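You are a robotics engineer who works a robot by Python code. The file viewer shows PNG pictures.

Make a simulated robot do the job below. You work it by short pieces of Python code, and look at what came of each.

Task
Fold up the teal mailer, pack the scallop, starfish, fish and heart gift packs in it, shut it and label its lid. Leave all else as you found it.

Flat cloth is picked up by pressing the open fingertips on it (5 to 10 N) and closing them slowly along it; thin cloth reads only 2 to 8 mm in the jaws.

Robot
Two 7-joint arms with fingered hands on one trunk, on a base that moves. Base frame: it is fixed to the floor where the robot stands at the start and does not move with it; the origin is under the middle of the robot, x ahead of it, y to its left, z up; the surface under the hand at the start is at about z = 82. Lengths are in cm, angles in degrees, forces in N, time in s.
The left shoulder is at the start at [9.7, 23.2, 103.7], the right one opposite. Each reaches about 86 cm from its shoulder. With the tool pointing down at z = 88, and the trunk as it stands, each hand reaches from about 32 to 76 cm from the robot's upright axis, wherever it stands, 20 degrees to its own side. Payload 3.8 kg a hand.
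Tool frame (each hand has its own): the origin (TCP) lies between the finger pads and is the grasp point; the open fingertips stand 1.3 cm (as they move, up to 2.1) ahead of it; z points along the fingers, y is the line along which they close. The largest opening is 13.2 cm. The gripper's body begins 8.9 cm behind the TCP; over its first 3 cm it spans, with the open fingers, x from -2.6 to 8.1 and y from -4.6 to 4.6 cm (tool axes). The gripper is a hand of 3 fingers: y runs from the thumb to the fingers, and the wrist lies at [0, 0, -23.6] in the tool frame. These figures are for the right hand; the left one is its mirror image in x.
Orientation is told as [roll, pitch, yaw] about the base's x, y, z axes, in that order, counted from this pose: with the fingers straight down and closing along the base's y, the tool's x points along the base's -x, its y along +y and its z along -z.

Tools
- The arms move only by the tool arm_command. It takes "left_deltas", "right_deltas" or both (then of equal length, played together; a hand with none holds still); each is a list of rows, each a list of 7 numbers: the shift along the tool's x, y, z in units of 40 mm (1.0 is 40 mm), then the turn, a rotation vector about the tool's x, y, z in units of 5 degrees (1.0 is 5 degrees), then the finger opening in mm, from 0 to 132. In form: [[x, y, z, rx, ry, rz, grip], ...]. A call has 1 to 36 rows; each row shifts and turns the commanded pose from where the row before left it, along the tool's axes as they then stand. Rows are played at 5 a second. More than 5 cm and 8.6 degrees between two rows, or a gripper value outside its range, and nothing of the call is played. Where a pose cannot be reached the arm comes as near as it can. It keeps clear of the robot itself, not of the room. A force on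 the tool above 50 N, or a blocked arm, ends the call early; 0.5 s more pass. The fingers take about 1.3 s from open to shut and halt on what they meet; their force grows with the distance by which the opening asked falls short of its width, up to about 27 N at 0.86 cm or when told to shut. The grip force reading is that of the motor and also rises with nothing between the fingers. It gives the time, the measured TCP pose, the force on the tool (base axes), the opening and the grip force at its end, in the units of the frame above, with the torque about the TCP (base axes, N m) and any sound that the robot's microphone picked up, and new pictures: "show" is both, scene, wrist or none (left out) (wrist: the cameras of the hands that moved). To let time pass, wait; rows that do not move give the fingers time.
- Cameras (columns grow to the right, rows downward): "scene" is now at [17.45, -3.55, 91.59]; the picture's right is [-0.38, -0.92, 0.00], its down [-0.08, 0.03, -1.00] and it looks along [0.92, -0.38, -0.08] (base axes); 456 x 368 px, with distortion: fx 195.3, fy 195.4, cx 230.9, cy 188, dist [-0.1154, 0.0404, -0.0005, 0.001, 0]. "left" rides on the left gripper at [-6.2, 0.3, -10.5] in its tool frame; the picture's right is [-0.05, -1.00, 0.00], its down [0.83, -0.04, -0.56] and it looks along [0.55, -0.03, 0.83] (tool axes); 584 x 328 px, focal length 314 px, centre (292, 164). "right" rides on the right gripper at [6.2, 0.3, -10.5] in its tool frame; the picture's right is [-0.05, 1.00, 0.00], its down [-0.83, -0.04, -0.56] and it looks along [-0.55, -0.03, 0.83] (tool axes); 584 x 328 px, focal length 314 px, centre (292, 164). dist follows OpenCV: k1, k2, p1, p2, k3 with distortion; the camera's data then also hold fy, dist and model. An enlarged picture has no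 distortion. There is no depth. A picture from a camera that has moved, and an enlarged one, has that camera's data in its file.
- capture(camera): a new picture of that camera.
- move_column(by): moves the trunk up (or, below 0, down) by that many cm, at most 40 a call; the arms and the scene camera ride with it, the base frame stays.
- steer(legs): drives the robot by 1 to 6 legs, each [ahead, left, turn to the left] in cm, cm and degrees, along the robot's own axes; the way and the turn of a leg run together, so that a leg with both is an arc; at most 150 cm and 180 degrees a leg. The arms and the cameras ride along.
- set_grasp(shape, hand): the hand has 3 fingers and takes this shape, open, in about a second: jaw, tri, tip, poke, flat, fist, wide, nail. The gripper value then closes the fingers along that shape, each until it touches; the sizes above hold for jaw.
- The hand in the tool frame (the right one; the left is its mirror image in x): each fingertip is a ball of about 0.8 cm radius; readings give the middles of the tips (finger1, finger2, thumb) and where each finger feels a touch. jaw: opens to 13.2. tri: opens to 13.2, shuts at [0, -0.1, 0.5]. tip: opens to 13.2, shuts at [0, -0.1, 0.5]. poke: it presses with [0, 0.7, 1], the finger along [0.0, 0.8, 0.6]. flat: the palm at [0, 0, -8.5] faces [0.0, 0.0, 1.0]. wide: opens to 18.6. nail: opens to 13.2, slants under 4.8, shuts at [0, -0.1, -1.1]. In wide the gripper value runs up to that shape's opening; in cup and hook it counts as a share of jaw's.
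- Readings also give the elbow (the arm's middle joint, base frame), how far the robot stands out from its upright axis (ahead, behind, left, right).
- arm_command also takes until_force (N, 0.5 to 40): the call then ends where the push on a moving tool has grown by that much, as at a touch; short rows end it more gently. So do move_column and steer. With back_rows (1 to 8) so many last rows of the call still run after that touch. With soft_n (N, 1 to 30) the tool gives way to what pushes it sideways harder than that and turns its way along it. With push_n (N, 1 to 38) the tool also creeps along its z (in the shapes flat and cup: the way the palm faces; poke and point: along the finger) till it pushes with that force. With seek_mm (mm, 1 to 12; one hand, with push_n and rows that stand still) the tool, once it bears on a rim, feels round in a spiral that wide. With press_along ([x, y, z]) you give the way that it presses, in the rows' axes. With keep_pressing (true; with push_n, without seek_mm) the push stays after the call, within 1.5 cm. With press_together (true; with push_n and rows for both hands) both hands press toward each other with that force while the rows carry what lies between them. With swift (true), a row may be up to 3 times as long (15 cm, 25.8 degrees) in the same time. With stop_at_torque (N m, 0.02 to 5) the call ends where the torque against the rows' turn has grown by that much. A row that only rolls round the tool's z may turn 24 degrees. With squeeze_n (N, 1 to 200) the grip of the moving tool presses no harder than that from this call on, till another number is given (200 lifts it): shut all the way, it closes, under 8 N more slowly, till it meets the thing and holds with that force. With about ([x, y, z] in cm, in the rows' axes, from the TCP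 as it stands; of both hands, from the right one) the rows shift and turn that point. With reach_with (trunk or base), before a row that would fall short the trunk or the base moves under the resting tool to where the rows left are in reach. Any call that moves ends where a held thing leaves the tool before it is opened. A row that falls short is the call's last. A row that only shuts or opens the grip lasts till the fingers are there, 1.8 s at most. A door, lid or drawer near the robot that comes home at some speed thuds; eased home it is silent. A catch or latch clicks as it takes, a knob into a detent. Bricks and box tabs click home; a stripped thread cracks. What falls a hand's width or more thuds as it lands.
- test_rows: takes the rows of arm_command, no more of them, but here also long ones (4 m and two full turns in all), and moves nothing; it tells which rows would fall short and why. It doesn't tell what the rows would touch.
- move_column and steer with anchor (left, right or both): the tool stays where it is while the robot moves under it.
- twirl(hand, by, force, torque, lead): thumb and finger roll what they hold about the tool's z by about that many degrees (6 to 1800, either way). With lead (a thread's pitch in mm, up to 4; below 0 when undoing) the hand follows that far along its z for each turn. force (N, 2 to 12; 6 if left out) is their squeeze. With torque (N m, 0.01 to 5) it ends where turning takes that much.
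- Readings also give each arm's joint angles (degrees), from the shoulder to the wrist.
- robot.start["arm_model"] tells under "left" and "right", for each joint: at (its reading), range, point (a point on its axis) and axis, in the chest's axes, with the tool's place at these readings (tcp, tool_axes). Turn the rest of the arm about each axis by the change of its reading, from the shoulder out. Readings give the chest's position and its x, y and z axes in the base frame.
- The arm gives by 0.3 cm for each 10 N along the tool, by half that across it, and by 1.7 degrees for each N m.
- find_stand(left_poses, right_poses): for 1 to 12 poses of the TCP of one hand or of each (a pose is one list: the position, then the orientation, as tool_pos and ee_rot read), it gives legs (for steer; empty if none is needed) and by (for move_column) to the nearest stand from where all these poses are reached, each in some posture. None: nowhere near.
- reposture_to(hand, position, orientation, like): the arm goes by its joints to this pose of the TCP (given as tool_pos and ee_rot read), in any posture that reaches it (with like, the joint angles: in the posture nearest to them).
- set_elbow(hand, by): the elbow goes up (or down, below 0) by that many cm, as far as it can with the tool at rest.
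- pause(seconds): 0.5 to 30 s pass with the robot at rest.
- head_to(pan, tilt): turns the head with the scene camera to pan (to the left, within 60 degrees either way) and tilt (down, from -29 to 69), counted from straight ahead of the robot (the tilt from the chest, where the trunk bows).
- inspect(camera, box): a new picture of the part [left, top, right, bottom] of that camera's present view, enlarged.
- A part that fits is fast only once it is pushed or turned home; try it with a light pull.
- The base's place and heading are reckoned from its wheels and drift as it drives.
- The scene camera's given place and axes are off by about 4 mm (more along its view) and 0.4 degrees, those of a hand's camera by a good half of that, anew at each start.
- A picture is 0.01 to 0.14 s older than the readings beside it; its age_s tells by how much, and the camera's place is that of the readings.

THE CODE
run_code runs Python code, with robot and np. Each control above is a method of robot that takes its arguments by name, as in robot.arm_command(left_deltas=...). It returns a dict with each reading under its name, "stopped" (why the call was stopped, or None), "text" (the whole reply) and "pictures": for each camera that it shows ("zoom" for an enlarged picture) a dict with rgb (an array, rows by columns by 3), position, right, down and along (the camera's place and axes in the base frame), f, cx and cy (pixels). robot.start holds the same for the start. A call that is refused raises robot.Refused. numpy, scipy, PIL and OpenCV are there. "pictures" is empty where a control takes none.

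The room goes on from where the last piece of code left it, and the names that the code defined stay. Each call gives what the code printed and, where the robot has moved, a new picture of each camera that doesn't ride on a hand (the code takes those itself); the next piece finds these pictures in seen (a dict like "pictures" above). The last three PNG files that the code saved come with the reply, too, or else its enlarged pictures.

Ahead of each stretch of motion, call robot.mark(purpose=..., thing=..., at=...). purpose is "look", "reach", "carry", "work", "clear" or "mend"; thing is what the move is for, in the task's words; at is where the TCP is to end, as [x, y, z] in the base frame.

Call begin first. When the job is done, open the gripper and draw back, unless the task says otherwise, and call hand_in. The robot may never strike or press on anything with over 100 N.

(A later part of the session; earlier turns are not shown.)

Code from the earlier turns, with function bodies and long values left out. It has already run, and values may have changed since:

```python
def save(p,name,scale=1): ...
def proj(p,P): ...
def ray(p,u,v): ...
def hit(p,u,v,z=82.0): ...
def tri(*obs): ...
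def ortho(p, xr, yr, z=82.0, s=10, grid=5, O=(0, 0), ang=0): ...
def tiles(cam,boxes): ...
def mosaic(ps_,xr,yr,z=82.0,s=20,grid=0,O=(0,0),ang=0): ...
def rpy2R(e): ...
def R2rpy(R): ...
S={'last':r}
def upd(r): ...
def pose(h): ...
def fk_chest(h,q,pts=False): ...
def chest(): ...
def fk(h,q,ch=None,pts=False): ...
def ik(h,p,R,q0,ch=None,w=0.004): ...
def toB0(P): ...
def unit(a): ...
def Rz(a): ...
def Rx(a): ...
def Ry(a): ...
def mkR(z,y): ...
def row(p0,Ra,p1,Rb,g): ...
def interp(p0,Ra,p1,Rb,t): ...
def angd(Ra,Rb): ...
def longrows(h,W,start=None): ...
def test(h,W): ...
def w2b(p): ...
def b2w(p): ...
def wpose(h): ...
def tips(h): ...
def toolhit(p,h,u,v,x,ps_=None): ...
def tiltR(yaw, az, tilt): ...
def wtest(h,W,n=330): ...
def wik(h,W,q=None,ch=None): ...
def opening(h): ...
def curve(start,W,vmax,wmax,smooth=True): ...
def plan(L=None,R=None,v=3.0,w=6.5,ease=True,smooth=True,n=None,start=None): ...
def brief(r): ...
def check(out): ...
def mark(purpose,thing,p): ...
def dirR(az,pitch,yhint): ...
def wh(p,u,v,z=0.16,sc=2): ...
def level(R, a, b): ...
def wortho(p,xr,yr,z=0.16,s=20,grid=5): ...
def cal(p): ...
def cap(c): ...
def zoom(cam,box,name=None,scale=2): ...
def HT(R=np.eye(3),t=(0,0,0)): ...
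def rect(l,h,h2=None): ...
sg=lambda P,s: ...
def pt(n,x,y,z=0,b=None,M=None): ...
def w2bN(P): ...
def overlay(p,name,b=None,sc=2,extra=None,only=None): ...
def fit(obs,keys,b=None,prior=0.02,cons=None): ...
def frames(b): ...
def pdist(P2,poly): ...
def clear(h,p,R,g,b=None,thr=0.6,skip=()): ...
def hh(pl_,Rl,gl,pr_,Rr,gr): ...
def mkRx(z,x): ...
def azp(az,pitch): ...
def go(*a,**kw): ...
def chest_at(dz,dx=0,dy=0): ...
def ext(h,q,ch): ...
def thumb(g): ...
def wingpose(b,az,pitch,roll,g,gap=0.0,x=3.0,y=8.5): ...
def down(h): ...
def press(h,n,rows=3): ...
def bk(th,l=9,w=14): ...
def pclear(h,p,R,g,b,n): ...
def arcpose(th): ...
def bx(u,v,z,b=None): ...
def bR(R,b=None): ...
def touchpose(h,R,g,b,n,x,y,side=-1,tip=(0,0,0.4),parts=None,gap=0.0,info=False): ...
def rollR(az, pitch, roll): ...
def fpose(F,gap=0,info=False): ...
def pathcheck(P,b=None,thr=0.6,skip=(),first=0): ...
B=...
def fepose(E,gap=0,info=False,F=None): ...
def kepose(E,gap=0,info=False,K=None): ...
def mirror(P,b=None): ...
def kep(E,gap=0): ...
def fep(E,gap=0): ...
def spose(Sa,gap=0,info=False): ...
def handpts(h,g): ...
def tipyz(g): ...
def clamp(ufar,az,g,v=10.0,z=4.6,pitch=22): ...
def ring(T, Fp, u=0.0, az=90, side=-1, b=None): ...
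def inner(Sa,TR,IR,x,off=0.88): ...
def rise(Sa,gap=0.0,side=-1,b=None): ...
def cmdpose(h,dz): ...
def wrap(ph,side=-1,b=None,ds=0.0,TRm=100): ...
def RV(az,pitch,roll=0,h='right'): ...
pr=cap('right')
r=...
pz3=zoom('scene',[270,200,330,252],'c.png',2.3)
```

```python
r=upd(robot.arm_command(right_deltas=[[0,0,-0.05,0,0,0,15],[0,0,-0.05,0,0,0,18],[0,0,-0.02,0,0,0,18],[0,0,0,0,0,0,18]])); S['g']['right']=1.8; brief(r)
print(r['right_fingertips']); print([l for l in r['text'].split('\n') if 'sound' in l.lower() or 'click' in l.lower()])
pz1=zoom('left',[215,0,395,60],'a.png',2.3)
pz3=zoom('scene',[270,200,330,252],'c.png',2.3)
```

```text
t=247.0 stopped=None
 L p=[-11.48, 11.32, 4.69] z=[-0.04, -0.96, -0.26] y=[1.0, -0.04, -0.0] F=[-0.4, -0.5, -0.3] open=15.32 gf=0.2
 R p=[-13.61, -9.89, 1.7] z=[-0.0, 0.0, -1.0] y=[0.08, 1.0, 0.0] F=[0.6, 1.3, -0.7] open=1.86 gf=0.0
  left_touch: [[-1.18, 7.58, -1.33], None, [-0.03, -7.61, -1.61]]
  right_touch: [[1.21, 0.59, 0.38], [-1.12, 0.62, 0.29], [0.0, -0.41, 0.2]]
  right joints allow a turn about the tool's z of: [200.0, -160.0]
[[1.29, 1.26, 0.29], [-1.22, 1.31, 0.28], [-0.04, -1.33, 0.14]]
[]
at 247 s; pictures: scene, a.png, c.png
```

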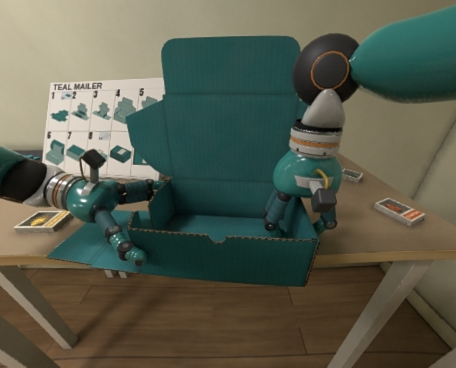

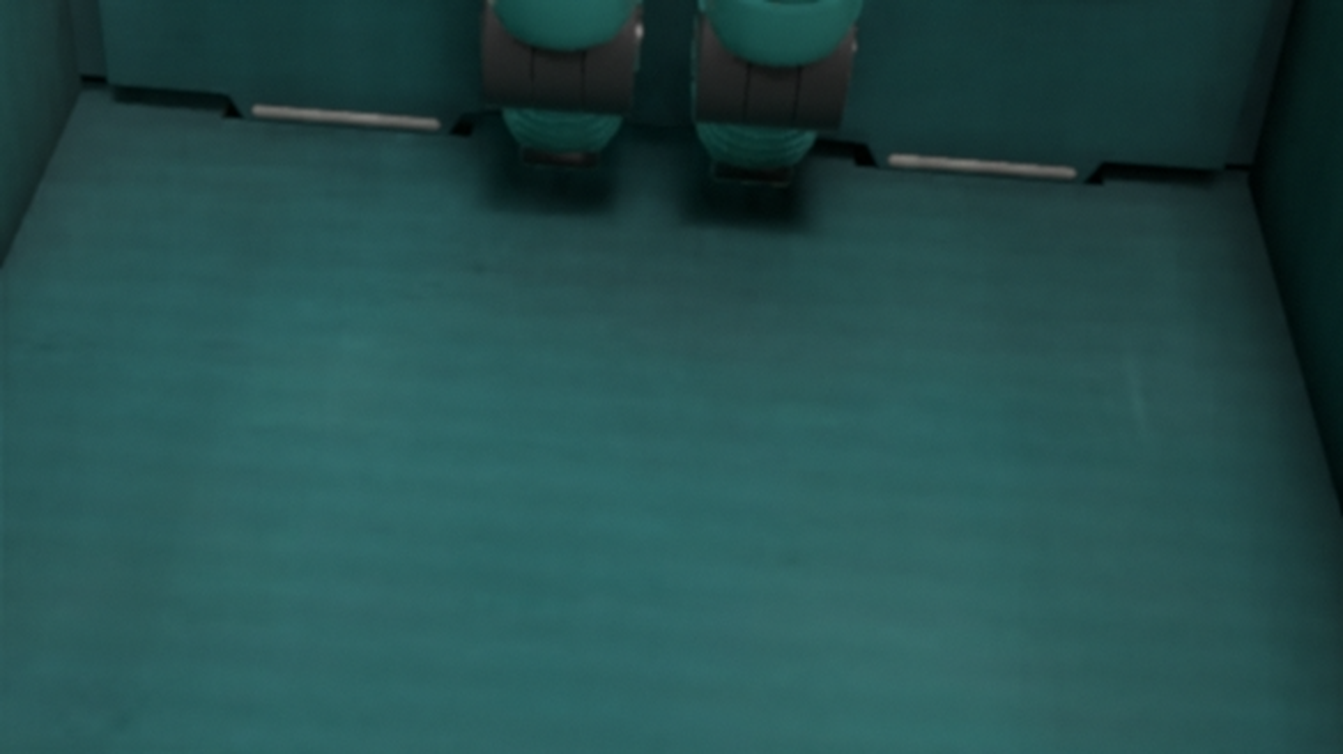

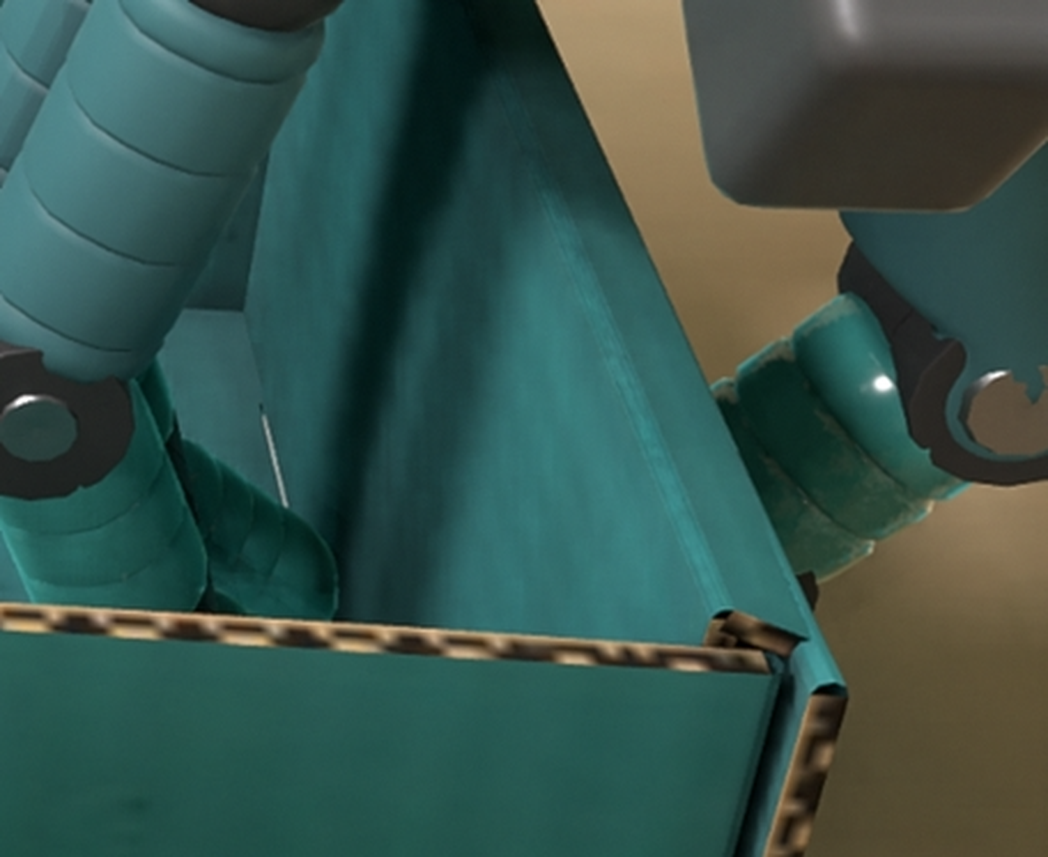

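```python
r=upd(robot.arm_command(right_deltas=[[0,0,0,0,0,0,22],[0,0,0,0,0,0,22],[0,0,0,0,0,0,22]])); S['g']['right']=2.2; brief(r)
print(r['right_fingertips']); print([l for l in r['text'].split('\n') if 'sound' in l.lower() or 'click' in l.lower()])
pz1=zoom('left',[215,0,305,50],'a.png',2.3)
pz3=zoom('scene',[270,200,330,252],'c.png',2.3)
```

```text
t=248.0 stopped=None
 L p=[-11.5, 11.33, 4.64] z=[-0.04, -0.96, -0.26] y=[1.0, -0.04, -0.0] F=[0.4, 0.0, -0.7] open=15.32 gf=0.6
 R p=[-13.62, -9.87, 1.68] z=[-0.0, 0.0, -1.0] y=[0.08, 1.0, 0.0] F=[0.1, 1.1, 0.8] open=2.24 gf=0.0
  left_mean force: [-0.36, -0.39, -0.05]
  left_touch: [[-1.16, 7.53, -1.14], None, [0.0, -7.57, -1.62]]
  right_mean force: [0.26, 0.45, 0.0]
  right_touch: [[1.15, 0.89, 0.33], [-1.06, 0.93, 0.37], None]
  right joints allow a turn about the tool's z of: [200.0, -160.0]
[[1.18, 1.59, 0.28], [-1.24, 1.62, 0.36], [-0.01, -1.37, 0.22]]
[]
at 248 s; pictures: scene, a.png, c.png
```

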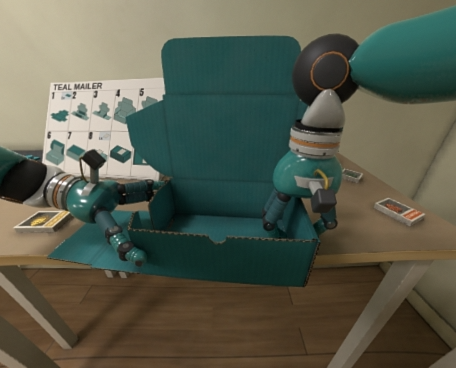

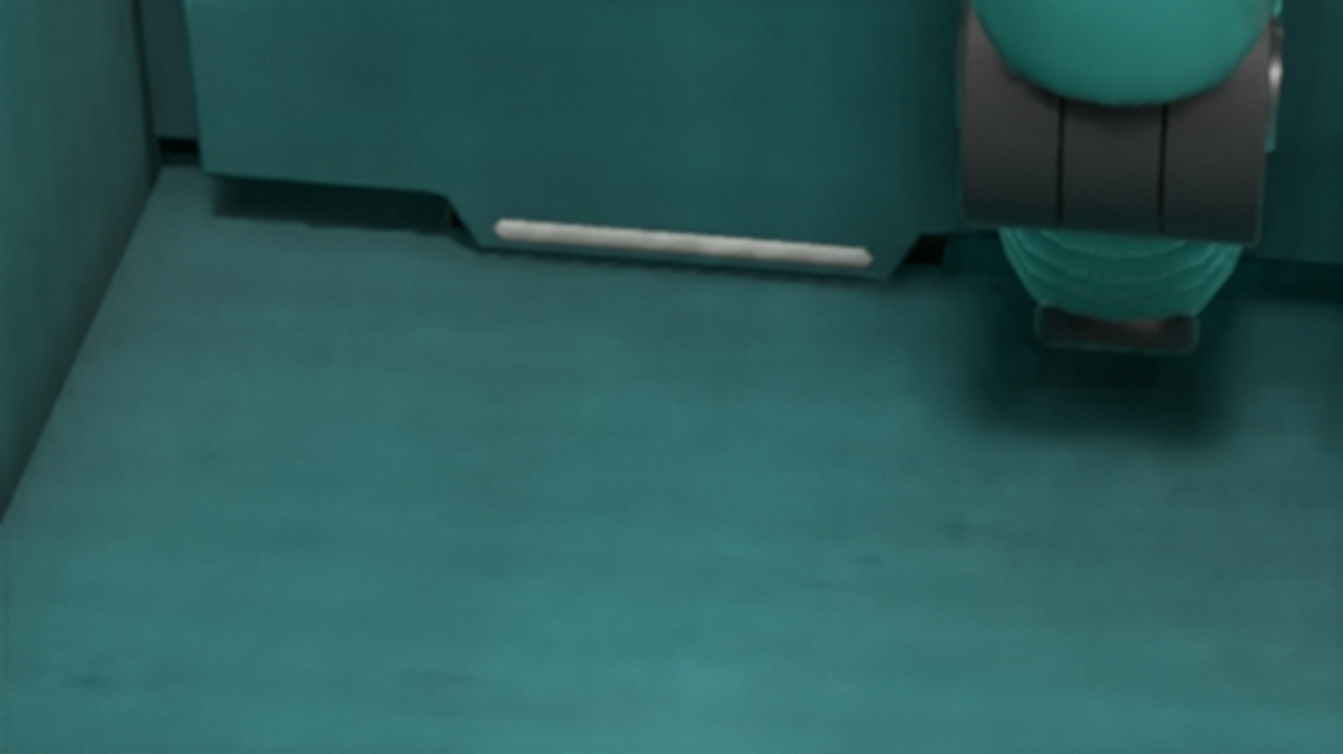

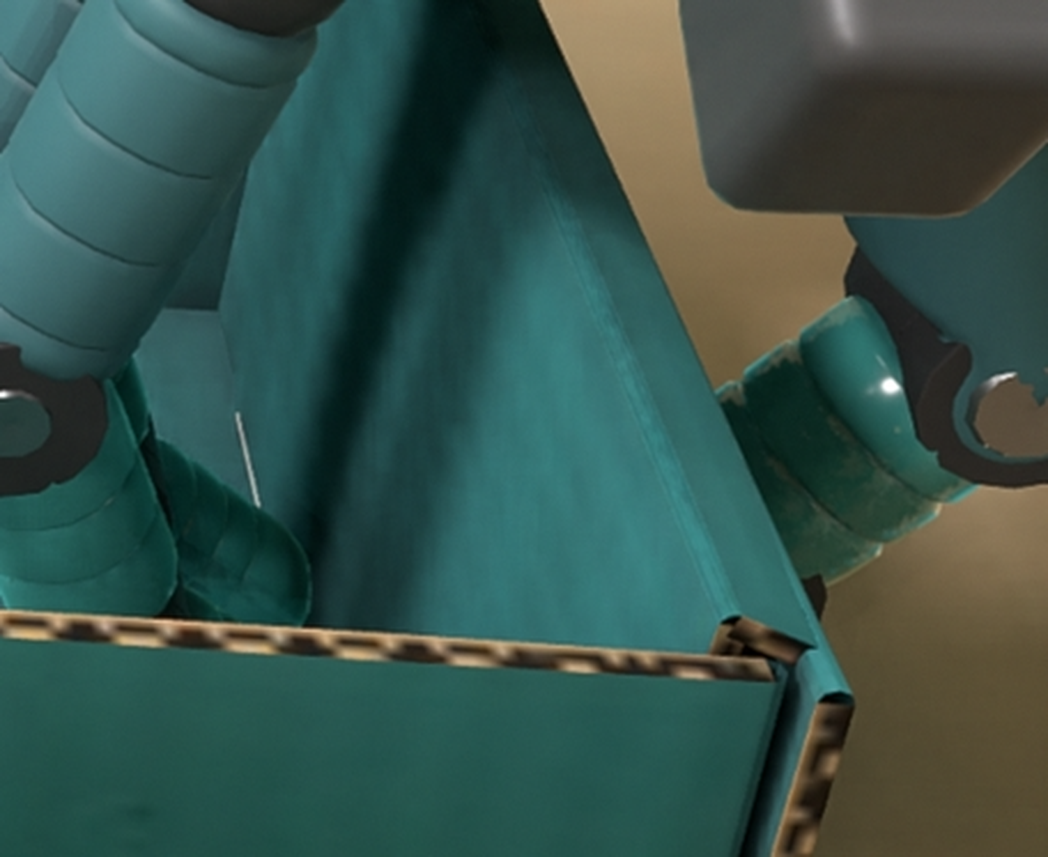

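```python
B.update(u=-12.7,v=1.05,TR=73,IR=107,SR=90,K=88.5)
pR,RR=wpose('right'); print('box u of R',Rz(-B['yaw'])@(pR-[B['u'],B['v'],0]))
d=Rz(B['yaw'])@np.array([-4.0,0,0])
Wf=[(pR+0.5*d+[0,0,0.7],RR,2.1),(pR+d+[0,0,1.2],RR,2.0)]
mark('work','inner wall of the right side of the teal mailer',Wf[-1][0])
out,P=plan(R=Wf,v=0.8); rr=[[0,0,0,0,0,0,22]]*2+out['right_deltas']+[[0,0,0,0,0,0,12]]*3
r=upd(robot.arm_command(left_deltas=[[0,0,0,0,0,0,155.5]]*len(rr),right_deltas=rr)); S['g'].update(left=15.55,right=1.2); brief(r)
print(r['right_fingertips'])
pz1=zoom('left',[200,0,400,112],'a.png',2.3)
ps=zoom('scene',[120,70,400,300]); overlay(ps,'b.png',sc=3)
pz3=zoom('scene',[270,200,330,252],'c.png',2.3)
```

```text
box u of R [ -0.09629887 -10.95672265   1.68      ]
t=252.0 stopped=stopped in row 12 (left hand): the held thing left the tool; the commanded pose is now the measured one
 L p=[-11.64, 11.37, 4.61] z=[-0.04, -0.96, -0.26] y=[1.0, -0.04, -0.0] F=[0.5, -0.9, -0.4] open=15.64 gf=0.1
 R p=[-17.49, -9.58, 2.65] z=[-0.0, 0.0, -1.0] y=[0.08, 1.0, 0.0] F=[0.7, 0.5, -0.3] open=1.25 gf=8.6
  left_mean force: [0.84, 1.0, 0.0]
  right_mean force: [-0.93, -1.14, -0.2]
  right_touch: [[1.26, 0.93, 0.39], [-1.05, 0.34, 0.28], [-0.19, -0.35, 0.34]]
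  left joints allow a turn about the tool's z of: [350.0, -50.0]
  right joints allow a turn about the tool's z of: [190.0, -160.0]
  stopped in row 12 (left hand): the held thing left the tool; the commanded pose is now the measured one
[[1.19, 1.53, 0.39], [-1.15, 0.98, 0.44], [0.05, -1.07, 0.33]]
at 252 s; pictures: scene, a.png, b.png, c.png
```

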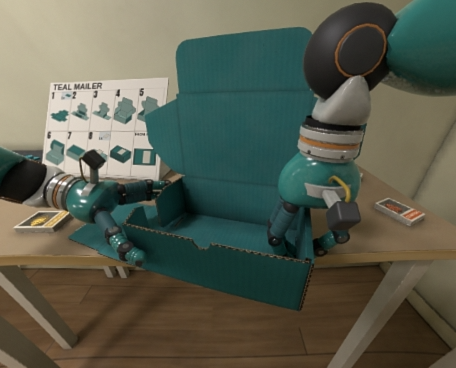

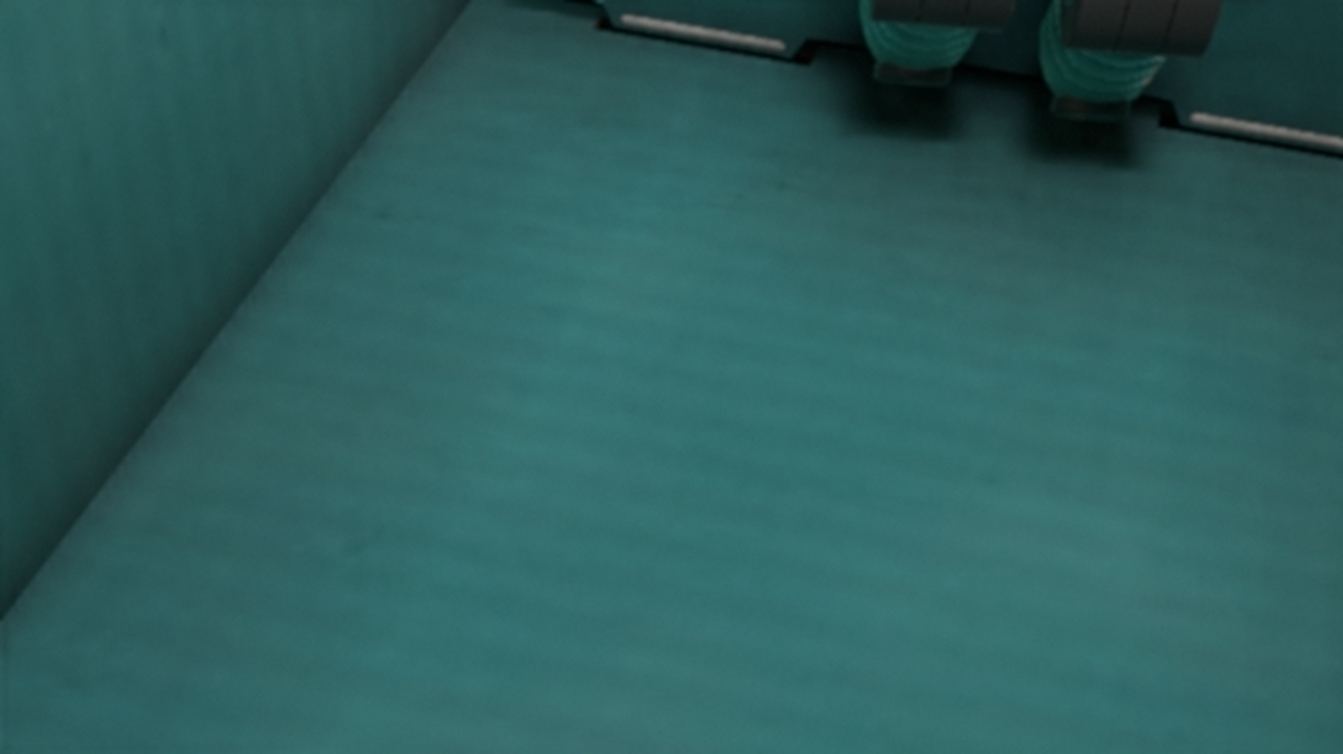

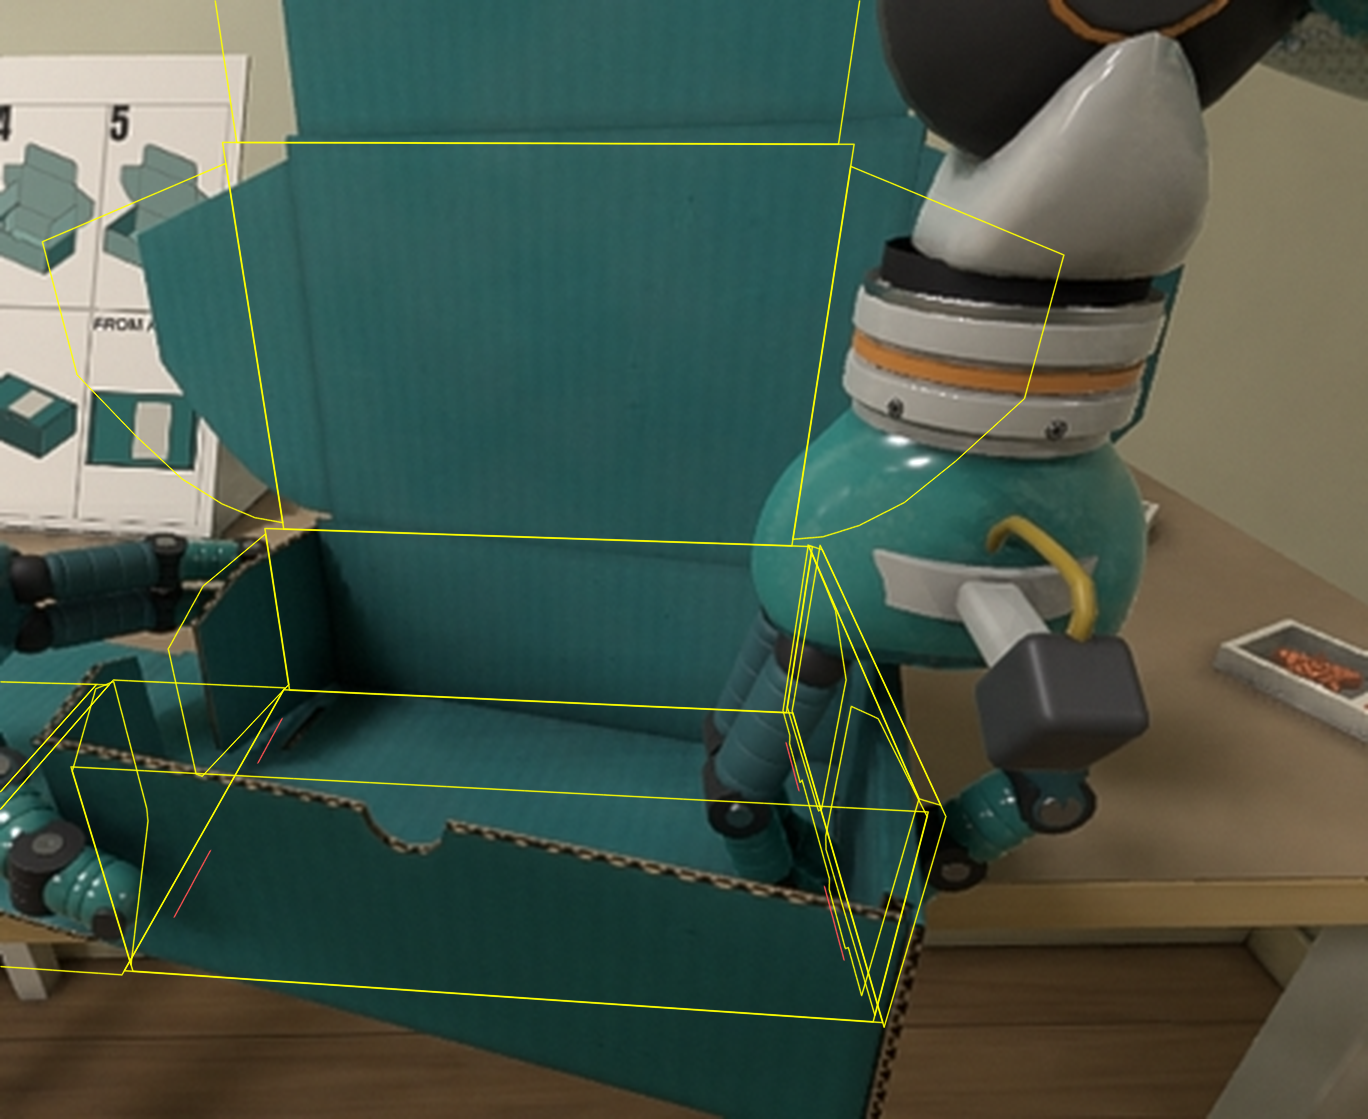

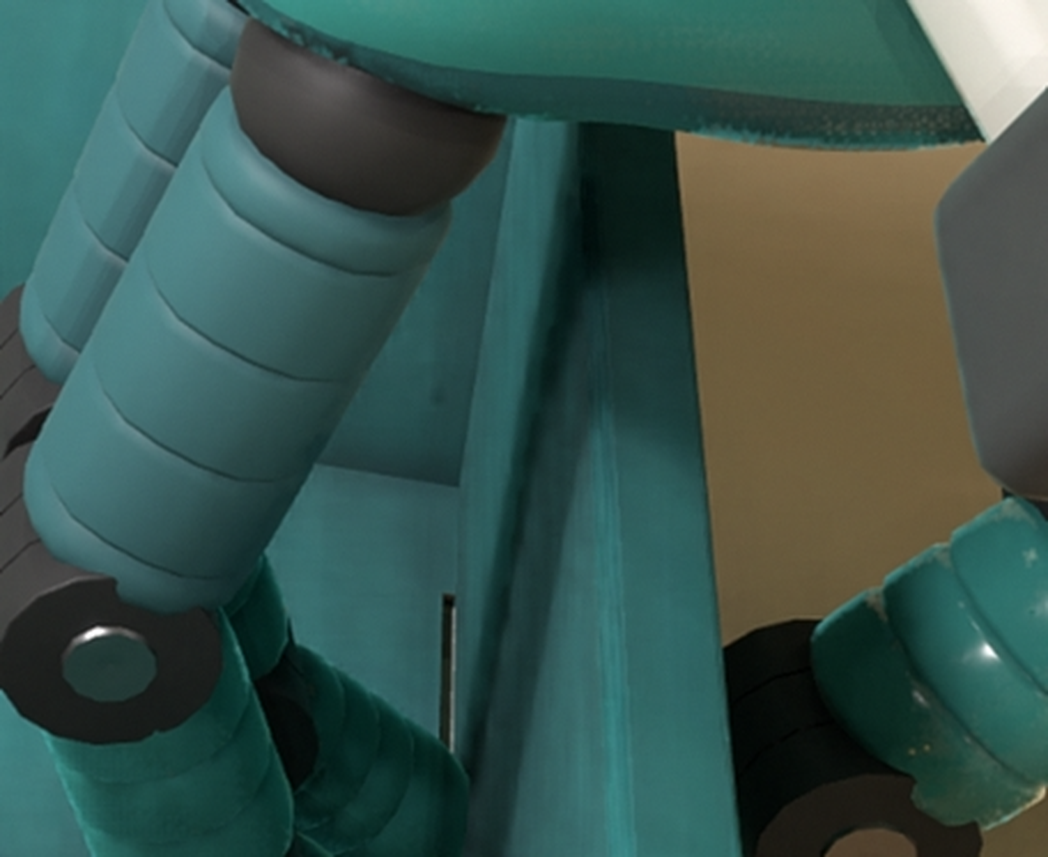

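```python
ps=zoom('scene',[60,20,400,330],'a.png',2.5); pl=cap('left'); save(pl,'b.png',2); pr=cap('right'); save(pr,'c.png',2)
```

```text
at 252 s; pictures: a.png, b.png, c.png
```

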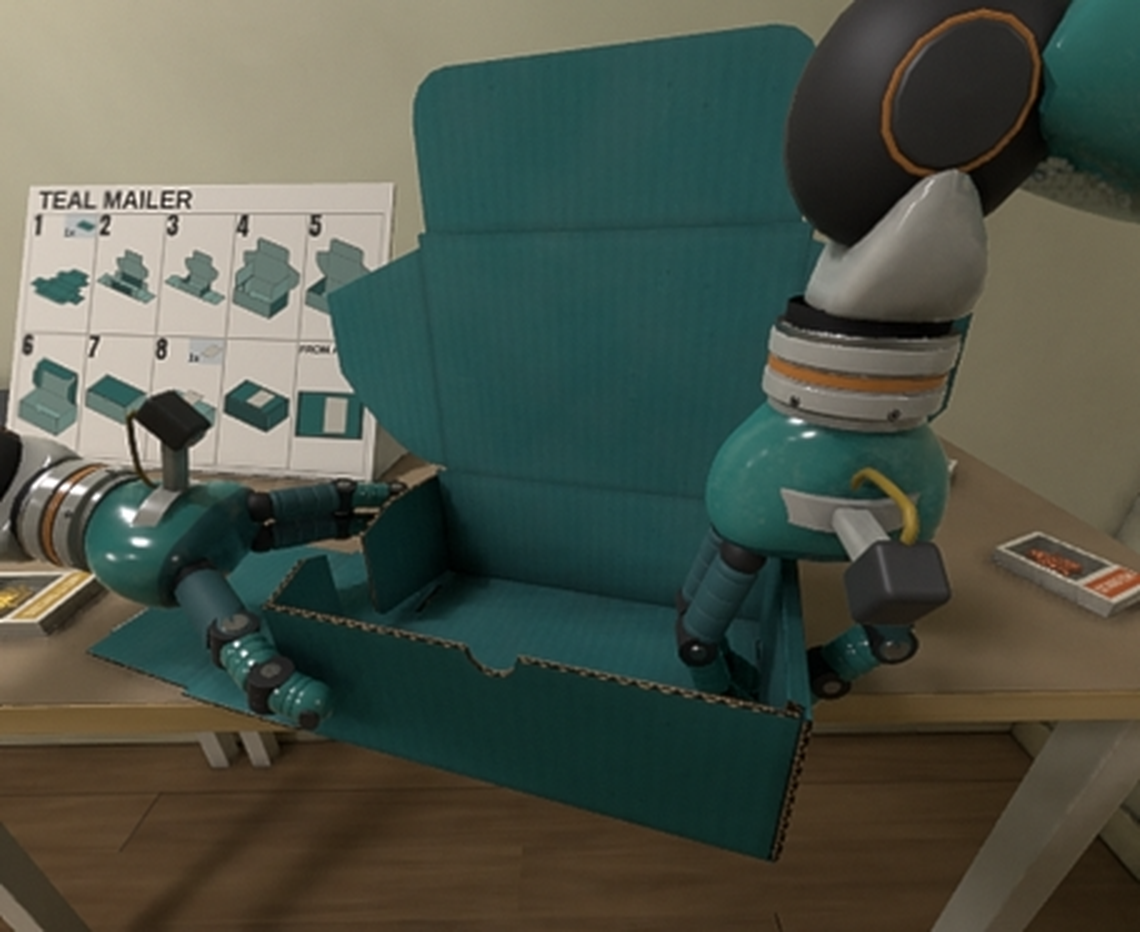

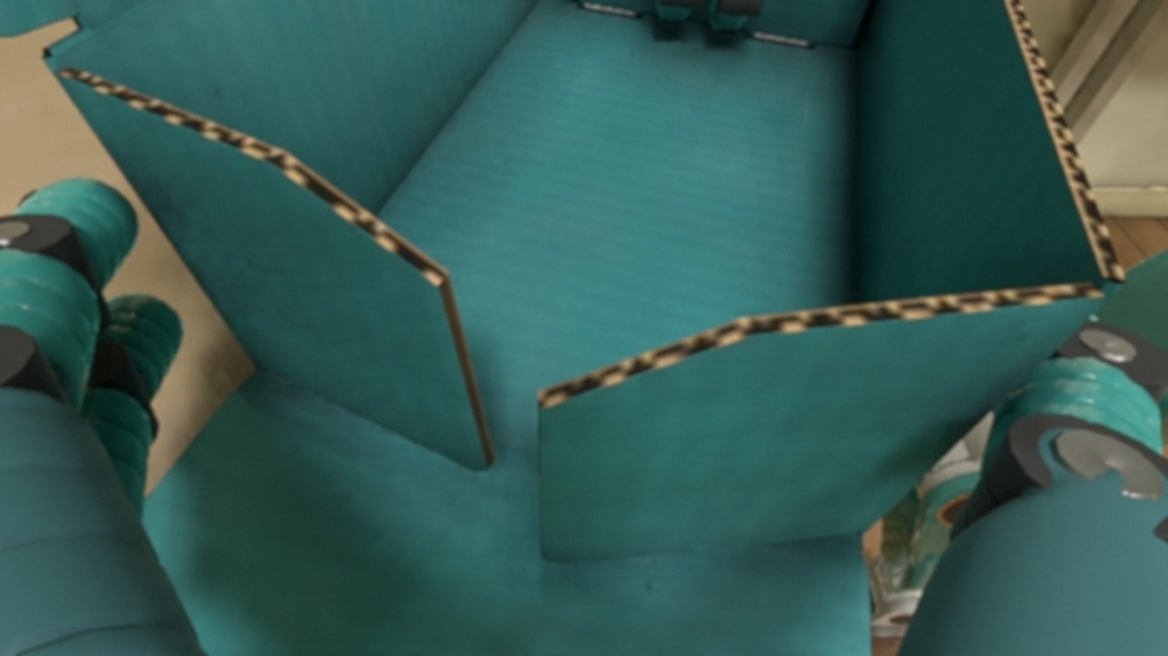

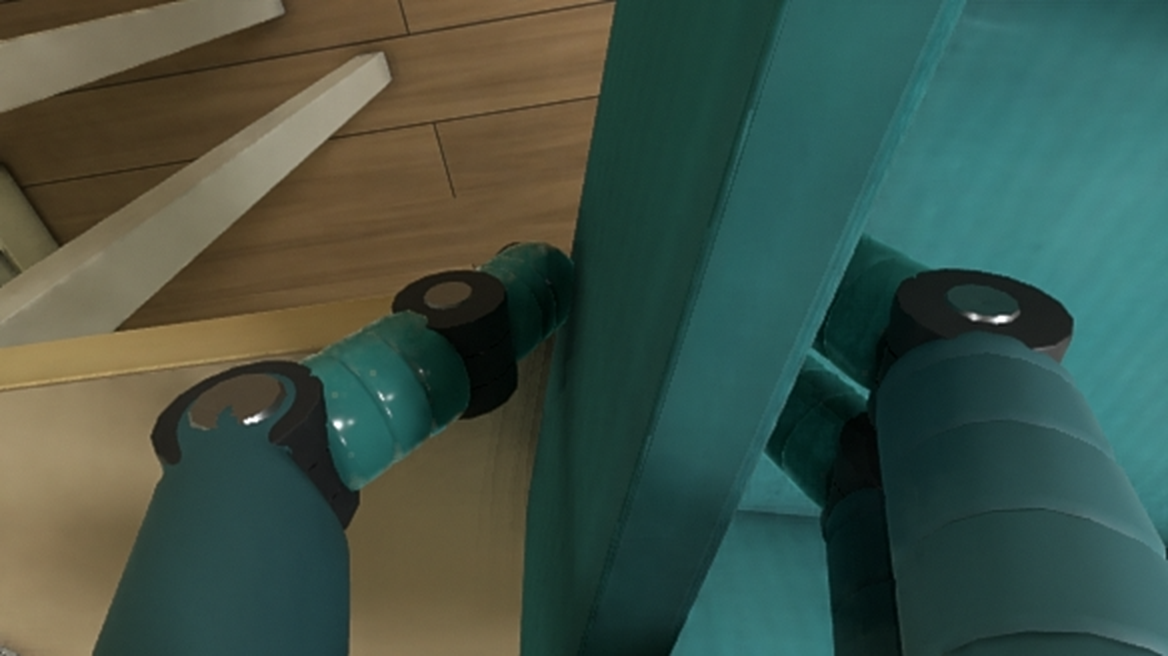

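```python
obs=[(ps,2.5,[('F',8.1,11.5,803,712),('F',0,11.5,773,860),('F',8.1,-11.5,268,604),('K',0,11.37,449,569),('K',8.2,11.37,440,468),('LID',14.65,10.55,419,234),('WL',7.25,-11.4,328,293),('IL',8,7,88,652),('KL',7,-6.4,362,537),('KL',7,-0.65,379,610),('FL',7,6.4,325,559)]),
(pl,2,[('KL',4.5,-7.72,286,152),('KL',7,-6.4,447,273),('KL',7,-0.65,492,462),('KL',0,-7.95,63,70),('FL',4.5,7.72,743,319),('FL',7,6.4,541,395),('FL',7,0.65,543,556),('F',8.1,-11.5,1118,280),('K',8.2,11.5,47,52),('base',5.4,-10.85,583,11),('base',-5.4,-10.85,812,48),('base',-7.42,-11.3,855,46)])]
b2=fit(obs,['u','v','z','yaw','roll','pitch','F','K','LID','FL','KL','SL'],dict(B,yaw=-15,u=-14))
overlay(ps,'a.png',b2,2.5); overlay(pl,'b.png',b2); overlay(pr,'c.png',b2)
```

```text
{'u': -14.08, 'v': 0.94, 'z': 0.61, 'yaw': -16.96, 'roll': -2.13, 'pitch': 0.5, 'F': 91.23, 'K': 86.2, 'LID': -0.26, 'FL': 66.86, 'KL': 77.75, 'SL': 2.62} res [0.19 0.43 0.04 0.18 0.13 0.08 0.12 0.08 0.31 0.03 0.23 0.03 0.02 0.08
 0.2  0.11 0.19 0.29 0.19 0.18 0.12 0.08 0.34]
at 252 s; pictures: a.png, b.png, c.png
```

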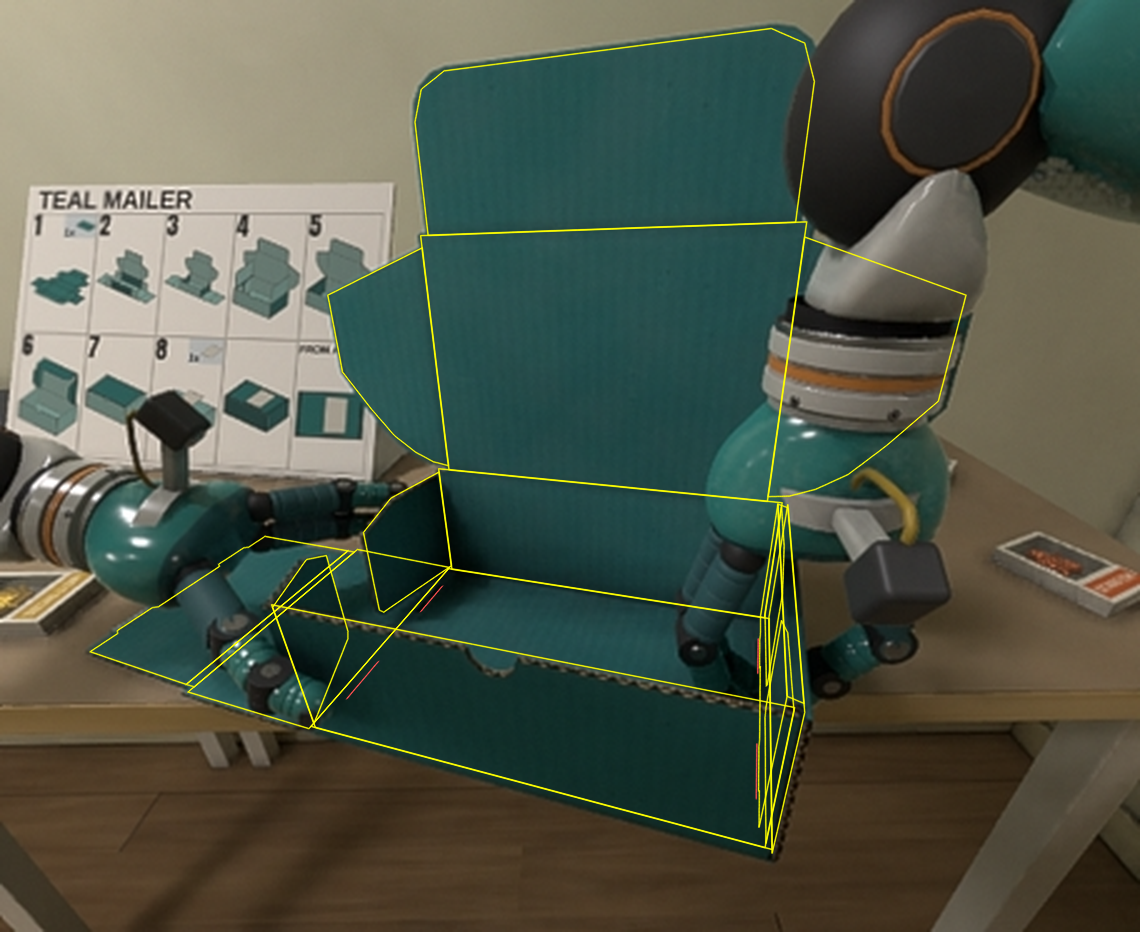

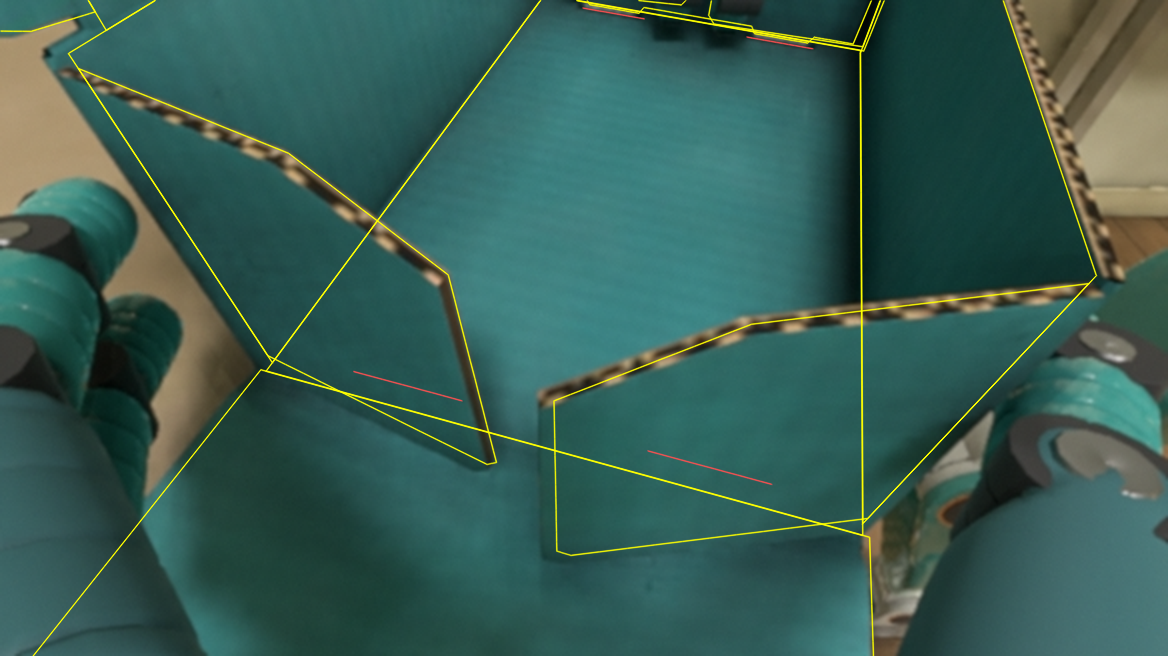

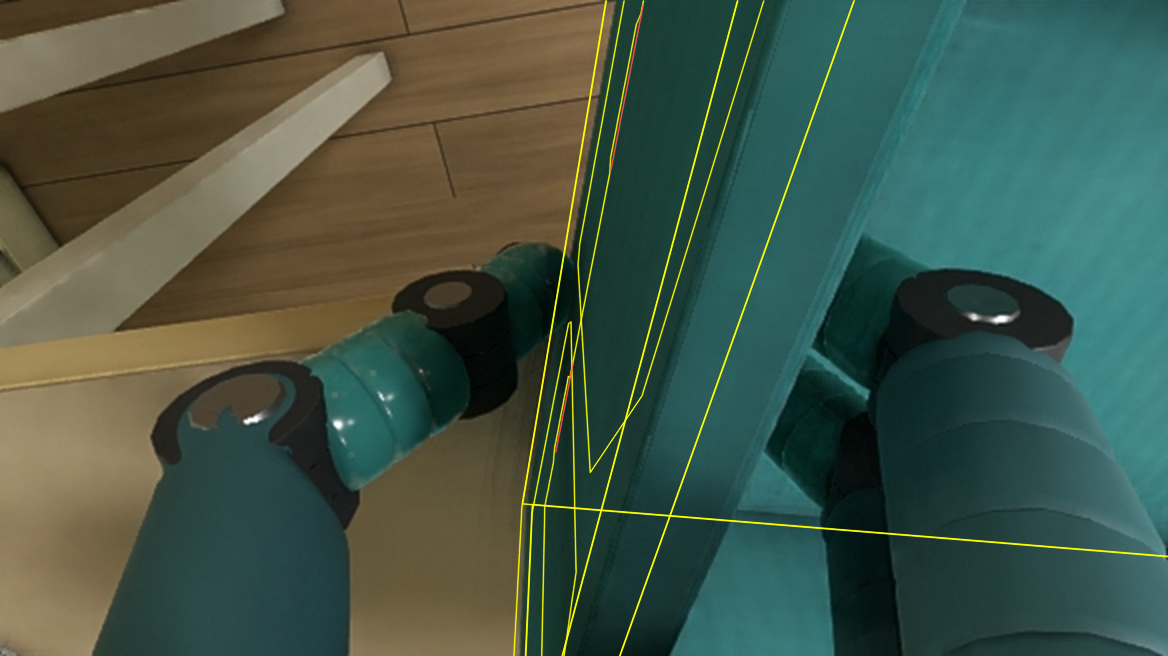

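```python
B.update(b2)
Bt=dict(B,u=-12.0,v=1.0,z=0.2,yaw=2,roll=0,pitch=0,SL=0,TR=73,IR=107,SR=90)
def RL_(az,pitch,roll=0): return RV(az,pitch,roll)
def toppress(h,az,pitch,g,u,roll=0,b=None,side=-1,over=0.15,gap=0.0):
    b=b or B; R=bR(RV(az,pitch,roll),b); y,zz=tipyz(g)
    c=bx(u,side*(11.57-0.6+over),0.2+8.52+0.8+gap,b)
    return c-R@np.array([0,y,zz]),R,g
def mind(h,P,b,skip=()):
    s=clear(h,*P,b,9,skip).split(); return min(zip([float(x) for x in s[1::2]],s[0::2]))
res=[]
for th in (0,8):
    RRt=bR(Ry(-th)@RV(90,90),Bt); pRt=bx(-0.2,-11.15,1.8,Bt)
    best=[]
    for az in (-90,-85,-80,-75,-70):
        for pitch in (25,35,45,55):
            for g in (0.3,2,4,6):
                for u in (4.2,4.8,5.4):
                    for roll in (-20,0,20):
                        P=toppress('left',az,pitch,g,u,roll,Bt)
                        a=mind('left',P,Bt,('SR','TR','IR','KR','table')); c=hh(*P,pRt,RRt,1.2)
                        best.append((min(a[0],c[0]),az,pitch,g,u,roll,a,c))
    best.sort(key=lambda x:-x[0]); print(th,np.round(RRt[:,2],2))
    for x in best[:10]: print('  ',x)
```

```text
0 [-0.  0. -1.]
   (np.float64(0.3), -85, 45, 6, 5.4, -20, (0.4, 'LID:body+'), (np.float64(0.3), 'thT', 'f2m'))
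   (np.float64(0.2), -80, 25, 0.3, 5.4, -20, (0.3, 'LID:f2m+'), (np.float64(0.2), 'thm', 'f2p'))
   (np.float64(0.0), -85, 35, 6, 5.4, -20, (0.3, 'LID:body+'), (np.float64(0.0), 'thT', 'f2m'))
   (np.float64(-0.0), -85, 45, 6, 4.8, -20, (1.0, 'LID:body+'), (np.float64(-0.0), 'f1m', 'body'))
   (-0.0, -80, 35, 6, 5.4, 0, (-0.0, 'LID:body+'), (np.float64(0.1), 'f1m', 'body'))
   (np.float64(0.0), -75, 25, 6, 5.4, 0, (0.6, 'WR:f2T+'), (np.float64(0.0), 'f1m', 'body'))
   (-0.1, -85, 35, 4, 5.4, -20, (-0.1, 'LID:body+'), (np.float64(-0.0), 'thd', 'f2m'))
   (np.float64(-0.1), -85, 45, 4, 5.4, -20, (0.0, 'LID:body+'), (np.float64(-0.1), 'f1m', 'body'))
   (-0.1, -80, 25, 0.3, 5.4, 0, (-0.1, 'LID:body+'), (np.float64(0.0), 'f1m', 'body'))
   (-0.1, -80, 25, 2, 5.4, 0, (-0.1, 'LID:body+'), (np.float64(0.0), 'f1m', 'body'))
8 [ 0.14  0.   -0.99]
   (np.float64(0.9), -75, 25, 6, 4.8, 0, (1.2, 'WR:f2T+'), (np.float64(0.9), 'f1m', 'body'))
   (np.float64(0.7), -75, 25, 0.3, 4.8, 0, (1.2, 'WR:f2T+'), (np.float64(0.7), 'f1m', 'body'))
   (np.float64(0.7), -75, 25, 2, 4.8, 0, (1.2, 'WR:f2T+'), (np.float64(0.7), 'f1m', 'body'))
   (np.float64(0.7), -75, 25, 4, 4.8, 0, (1.2, 'WR:f2T+'), (np.float64(0.7), 'f1m', 'body'))
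   (np.float64(0.7), -75, 35, 4, 4.8, 0, (1.2, 'WR:f2T+'), (np.float64(0.7), 'f1m', 'body'))
   (np.float64(0.7), -75, 35, 6, 4.8, 0, (1.2, 'WR:f2T+'), (np.float64(0.7), 'f1m', 'body'))
   (np.float64(0.7), -75, 45, 6, 4.8, 0, (1.2, 'WR:f2T+'), (np.float64(0.7), 'f1m', 'body'))
   (np.float64(0.6), -80, 25, 6, 4.2, 0, (1.1, 'LID:body+'), (np.float64(0.6), 'f1m', 'f2p'))
   (0.6, -80, 35, 6, 4.8, 0, (0.6, 'LID:body+'), (np.float64(1.0), 'f1m', 'body'))
   (0.6, -80, 45, 6, 4.8, 0, (0.6, 'LID:body+'), (np.float64(1.0), 'f1m', 'body'))
at 252 s; pictures: none, as the robot has not moved
```

```python
pL,RL=wpose('left'); pR,RR=wpose('right')
Rc=Rz(1.5)@RV(90,90); Rt=Rz(1.5)@Ry(-10)@RV(90,86)
WRr=[(pR,RR,1.2),(np.array([-14.4,-10.0,2.55]),Rz(-1)@RV(90,90),1.2),(np.array([-11.5,-10.1,2.2]),Rc,1.2),(np.array([-11.4,-10.1,1.55]),Rc,1.2),(np.array([-11.5,-10.1,1.6]),Rt,1.2)]
Pw=toppress('left',-70,32,5,0.5,0,Bt); Pw=(Pw[0]+[-1.0,8.5,4.5],Pw[1],5)
WLl=[(pL+[-0.6,3.5,1.0],RL,16.0),(pL+[-4.2,7.2,5.0],Rz(6)@RL,11),(np.array([-16.5,13.5,15]),RV(-74,26,40),7),Pw]
print(np.round(RV(-74,26,40)[:,1],2),np.round(RV(-74,26,-40)[:,1],2),np.round(Pw[0],1))
```

```text
[-0.53 -0.5   0.69] [ 0.71 -0.15  0.69] [-12.9   0.4  11.4]
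at 252 s; pictures: none, as the robot has not moved
```

```python
WLl=[(pL+[-0.6,3.5,1.0],RL,16.0),(pL+[-4.0,7.0,5.2],Rz(6)@RL,11),(np.array([-15.5,11.5,15.5]),RV(-74,27,-40),7),Pw]
P=go(L=WLl,R=WRr[1:],v=2.2,dry=True)
N=len(P['left'])
for i in range(N):
    f=np.clip((P['right'][i][0][0]+17.5)/6.0,0,1); b={k:B[k]*(1-f)+Bt[k]*f for k in B}
    print(i,np.round(P['left'][i][0],1),np.round(P['right'][i][0],1),clear('left',*P['left'][i],b,1.2),hh(*P['left'][i],*P['right'][i])[0])
wik('left',WLl+[toppress('left',-76,32,5,4.8,0,Bt)]); wik('right',WRr[1:])
print(clear('right',*WRr[-1],Bt,1.5))
```

```text
rows 20 test: every row is in reach
left 
0 [-11.7  12.3   4.8] [-17.3  -9.6   2.6] F:thd- 1.0 FL:thd- 1.0 KL:f1T- 1.1 16.9
1 [-12.   14.    5.2] [-16.8  -9.7   2.6]  18.9
2 [-12.7  15.7   6.1] [-16.2  -9.8   2.6]  20.3
3 [-14.1  17.2   7.6] [-15.7  -9.9   2.6]  21.3
4 [-15.4  18.2   9.2] [-15.1  -9.9   2.6]  22.4
5 [-15.6  18.3  10.3] [-14.6 -10.    2.6]  22.7
6 [-15.6  18.   11.3] [-14.  -10.    2.5]  22.3
7 [-15.6  17.4  12.3] [-13.3 -10.    2.5]  21.3
8 [-15.6  16.5  13.3] [-12.6 -10.1   2.4]  20.2
9 [-15.6  15.4  14.1] [-12.  -10.1   2.4]  19.0
10 [-15.6  14.3  14.8] [-11.6 -10.1   2.3]  17.7
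11 [-15.5  13.   15.3] [-11.4 -10.1   2. ]  16.4
12 [-15.5  11.8  15.5] [-11.4 -10.1   1.6]  15.3
13 [-15.4  10.5  15.4] [-11.4 -10.1   1.6]  13.9
14 [-15.2   8.9  15.1] [-11.4 -10.1   1.6]  12.3
15 [-14.8   7.2  14.6] [-11.4 -10.1   1.6]  10.4
16 [-14.3   5.3  13.8] [-11.4 -10.1   1.6]  8.4
17 [-13.7   3.2  12.9] [-11.5 -10.1   1.6]  6.2
18 [-13.2   1.3  11.9] [-11.5 -10.1   1.6]  4.4
19 [-12.9   0.4  11.4] [-11.5 -10.1   1.6]  3.5
   [-12.2  14.9   5.6] [  80.   61. -113.   78.   21.   61.  133.] 0.0 0.0 elbow [-30.  45.  34.]
   [-15.6  18.4   9.8] [  80.   76. -111.   95.   20.   53.  133.] 0.0 0.0 elbow [-36.  50.  37.]
   [-15.5  11.5  15.5] [  88.   84. -102.  121.    3.   16.  113.] 0.0 0.0 elbow [-38.  51.  42.]
   [-12.9   0.4  11.4] [  95.   61. -107.  119.   -9.   -8.   95.] 0.0 0.0 elbow [-28.  43.  40.]
   [-7.4 -7.9  6.9] [  91.   42. -103.   94.   -9.    3.   95.] 0.0 0.0 elbow [-24.  34.  35.]
   [-14.4 -10.    2.6] [ 79.  45. -75. 102.  78. -82. -16.] 0.0 0.0 elbow [-26. -37.  31.]
   [-11.5 -10.1   2.2] [ 81.  43. -77.  95.  81. -80. -23.] 0.0 0.0 elbow [-25. -36.  32.]
   [-11.4 -10.1   1.6] [ 82.  43. -79.  94.  81. -78. -23.] 0.0 0.0 elbow [-25. -36.  32.]
   [-11.5 -10.1   1.6] [ 79.  49. -80. 105.  70. -71. -16.] 0.0 0.0 elbow [-26. -39.  32.]
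base:f1T+ -0.0 F:cam- 1.2 FR:thT- 0.5 KR:thT- 0.4 SR:thT- 0.1 TR:cam- 0.9 IR:f2T- 0.5 table:f1T 0.1
at 252 s; pictures: scene
```

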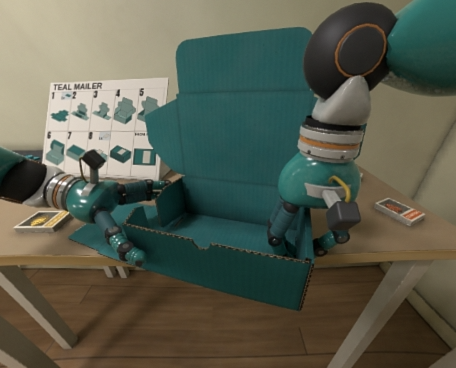

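```python
WLl[-1]=(Pw[0]+[-0.5,2.0,1.2],Pw[1],5)
mark('mend','teal mailer, set straight again for pressing the wall top',WRr[-1][0])
r=go(L=WLl,R=WRr[1:],v=2.2,may_stop=True,hold=1); print(r['right_fingertips'])
B.update(Bt)
ps=zoom('scene',[60,20,400,330]); overlay(ps,'a.png',sc=2.5); pl=cap('left'); overlay(pl,'b.png'); pr=cap('right'); overlay(pr,'c.png')
```

```text
t=257.2 stopped=None
 L p=[-13.52, 2.41, 12.56] z=[0.32, -0.78, -0.53] y=[0.2, -0.49, 0.85] F=[0.3, -0.1, 0.5] open=4.98 gf=0.0
 R p=[-11.68, -10.15, 1.8] z=[0.17, 0.08, -0.98] y=[-0.04, 1.0, 0.08] F=[-1.5, -0.2, 6.8] open=1.10 gf=0.1
  right_touch: [[1.59, 1.21, 1.23], None, [-0.11, -0.79, 0.51]]
  left joints allow a turn about the tool's z of: [340.0, -210.0]
  right joints allow a turn about the tool's z of: [220.0, -160.0]
[[1.14, 1.36, 0.38], [-1.19, 1.38, 0.51], [0.04, -1.51, 0.56]]
at 257 s; pictures: scene, a.png, b.png, c.png
```

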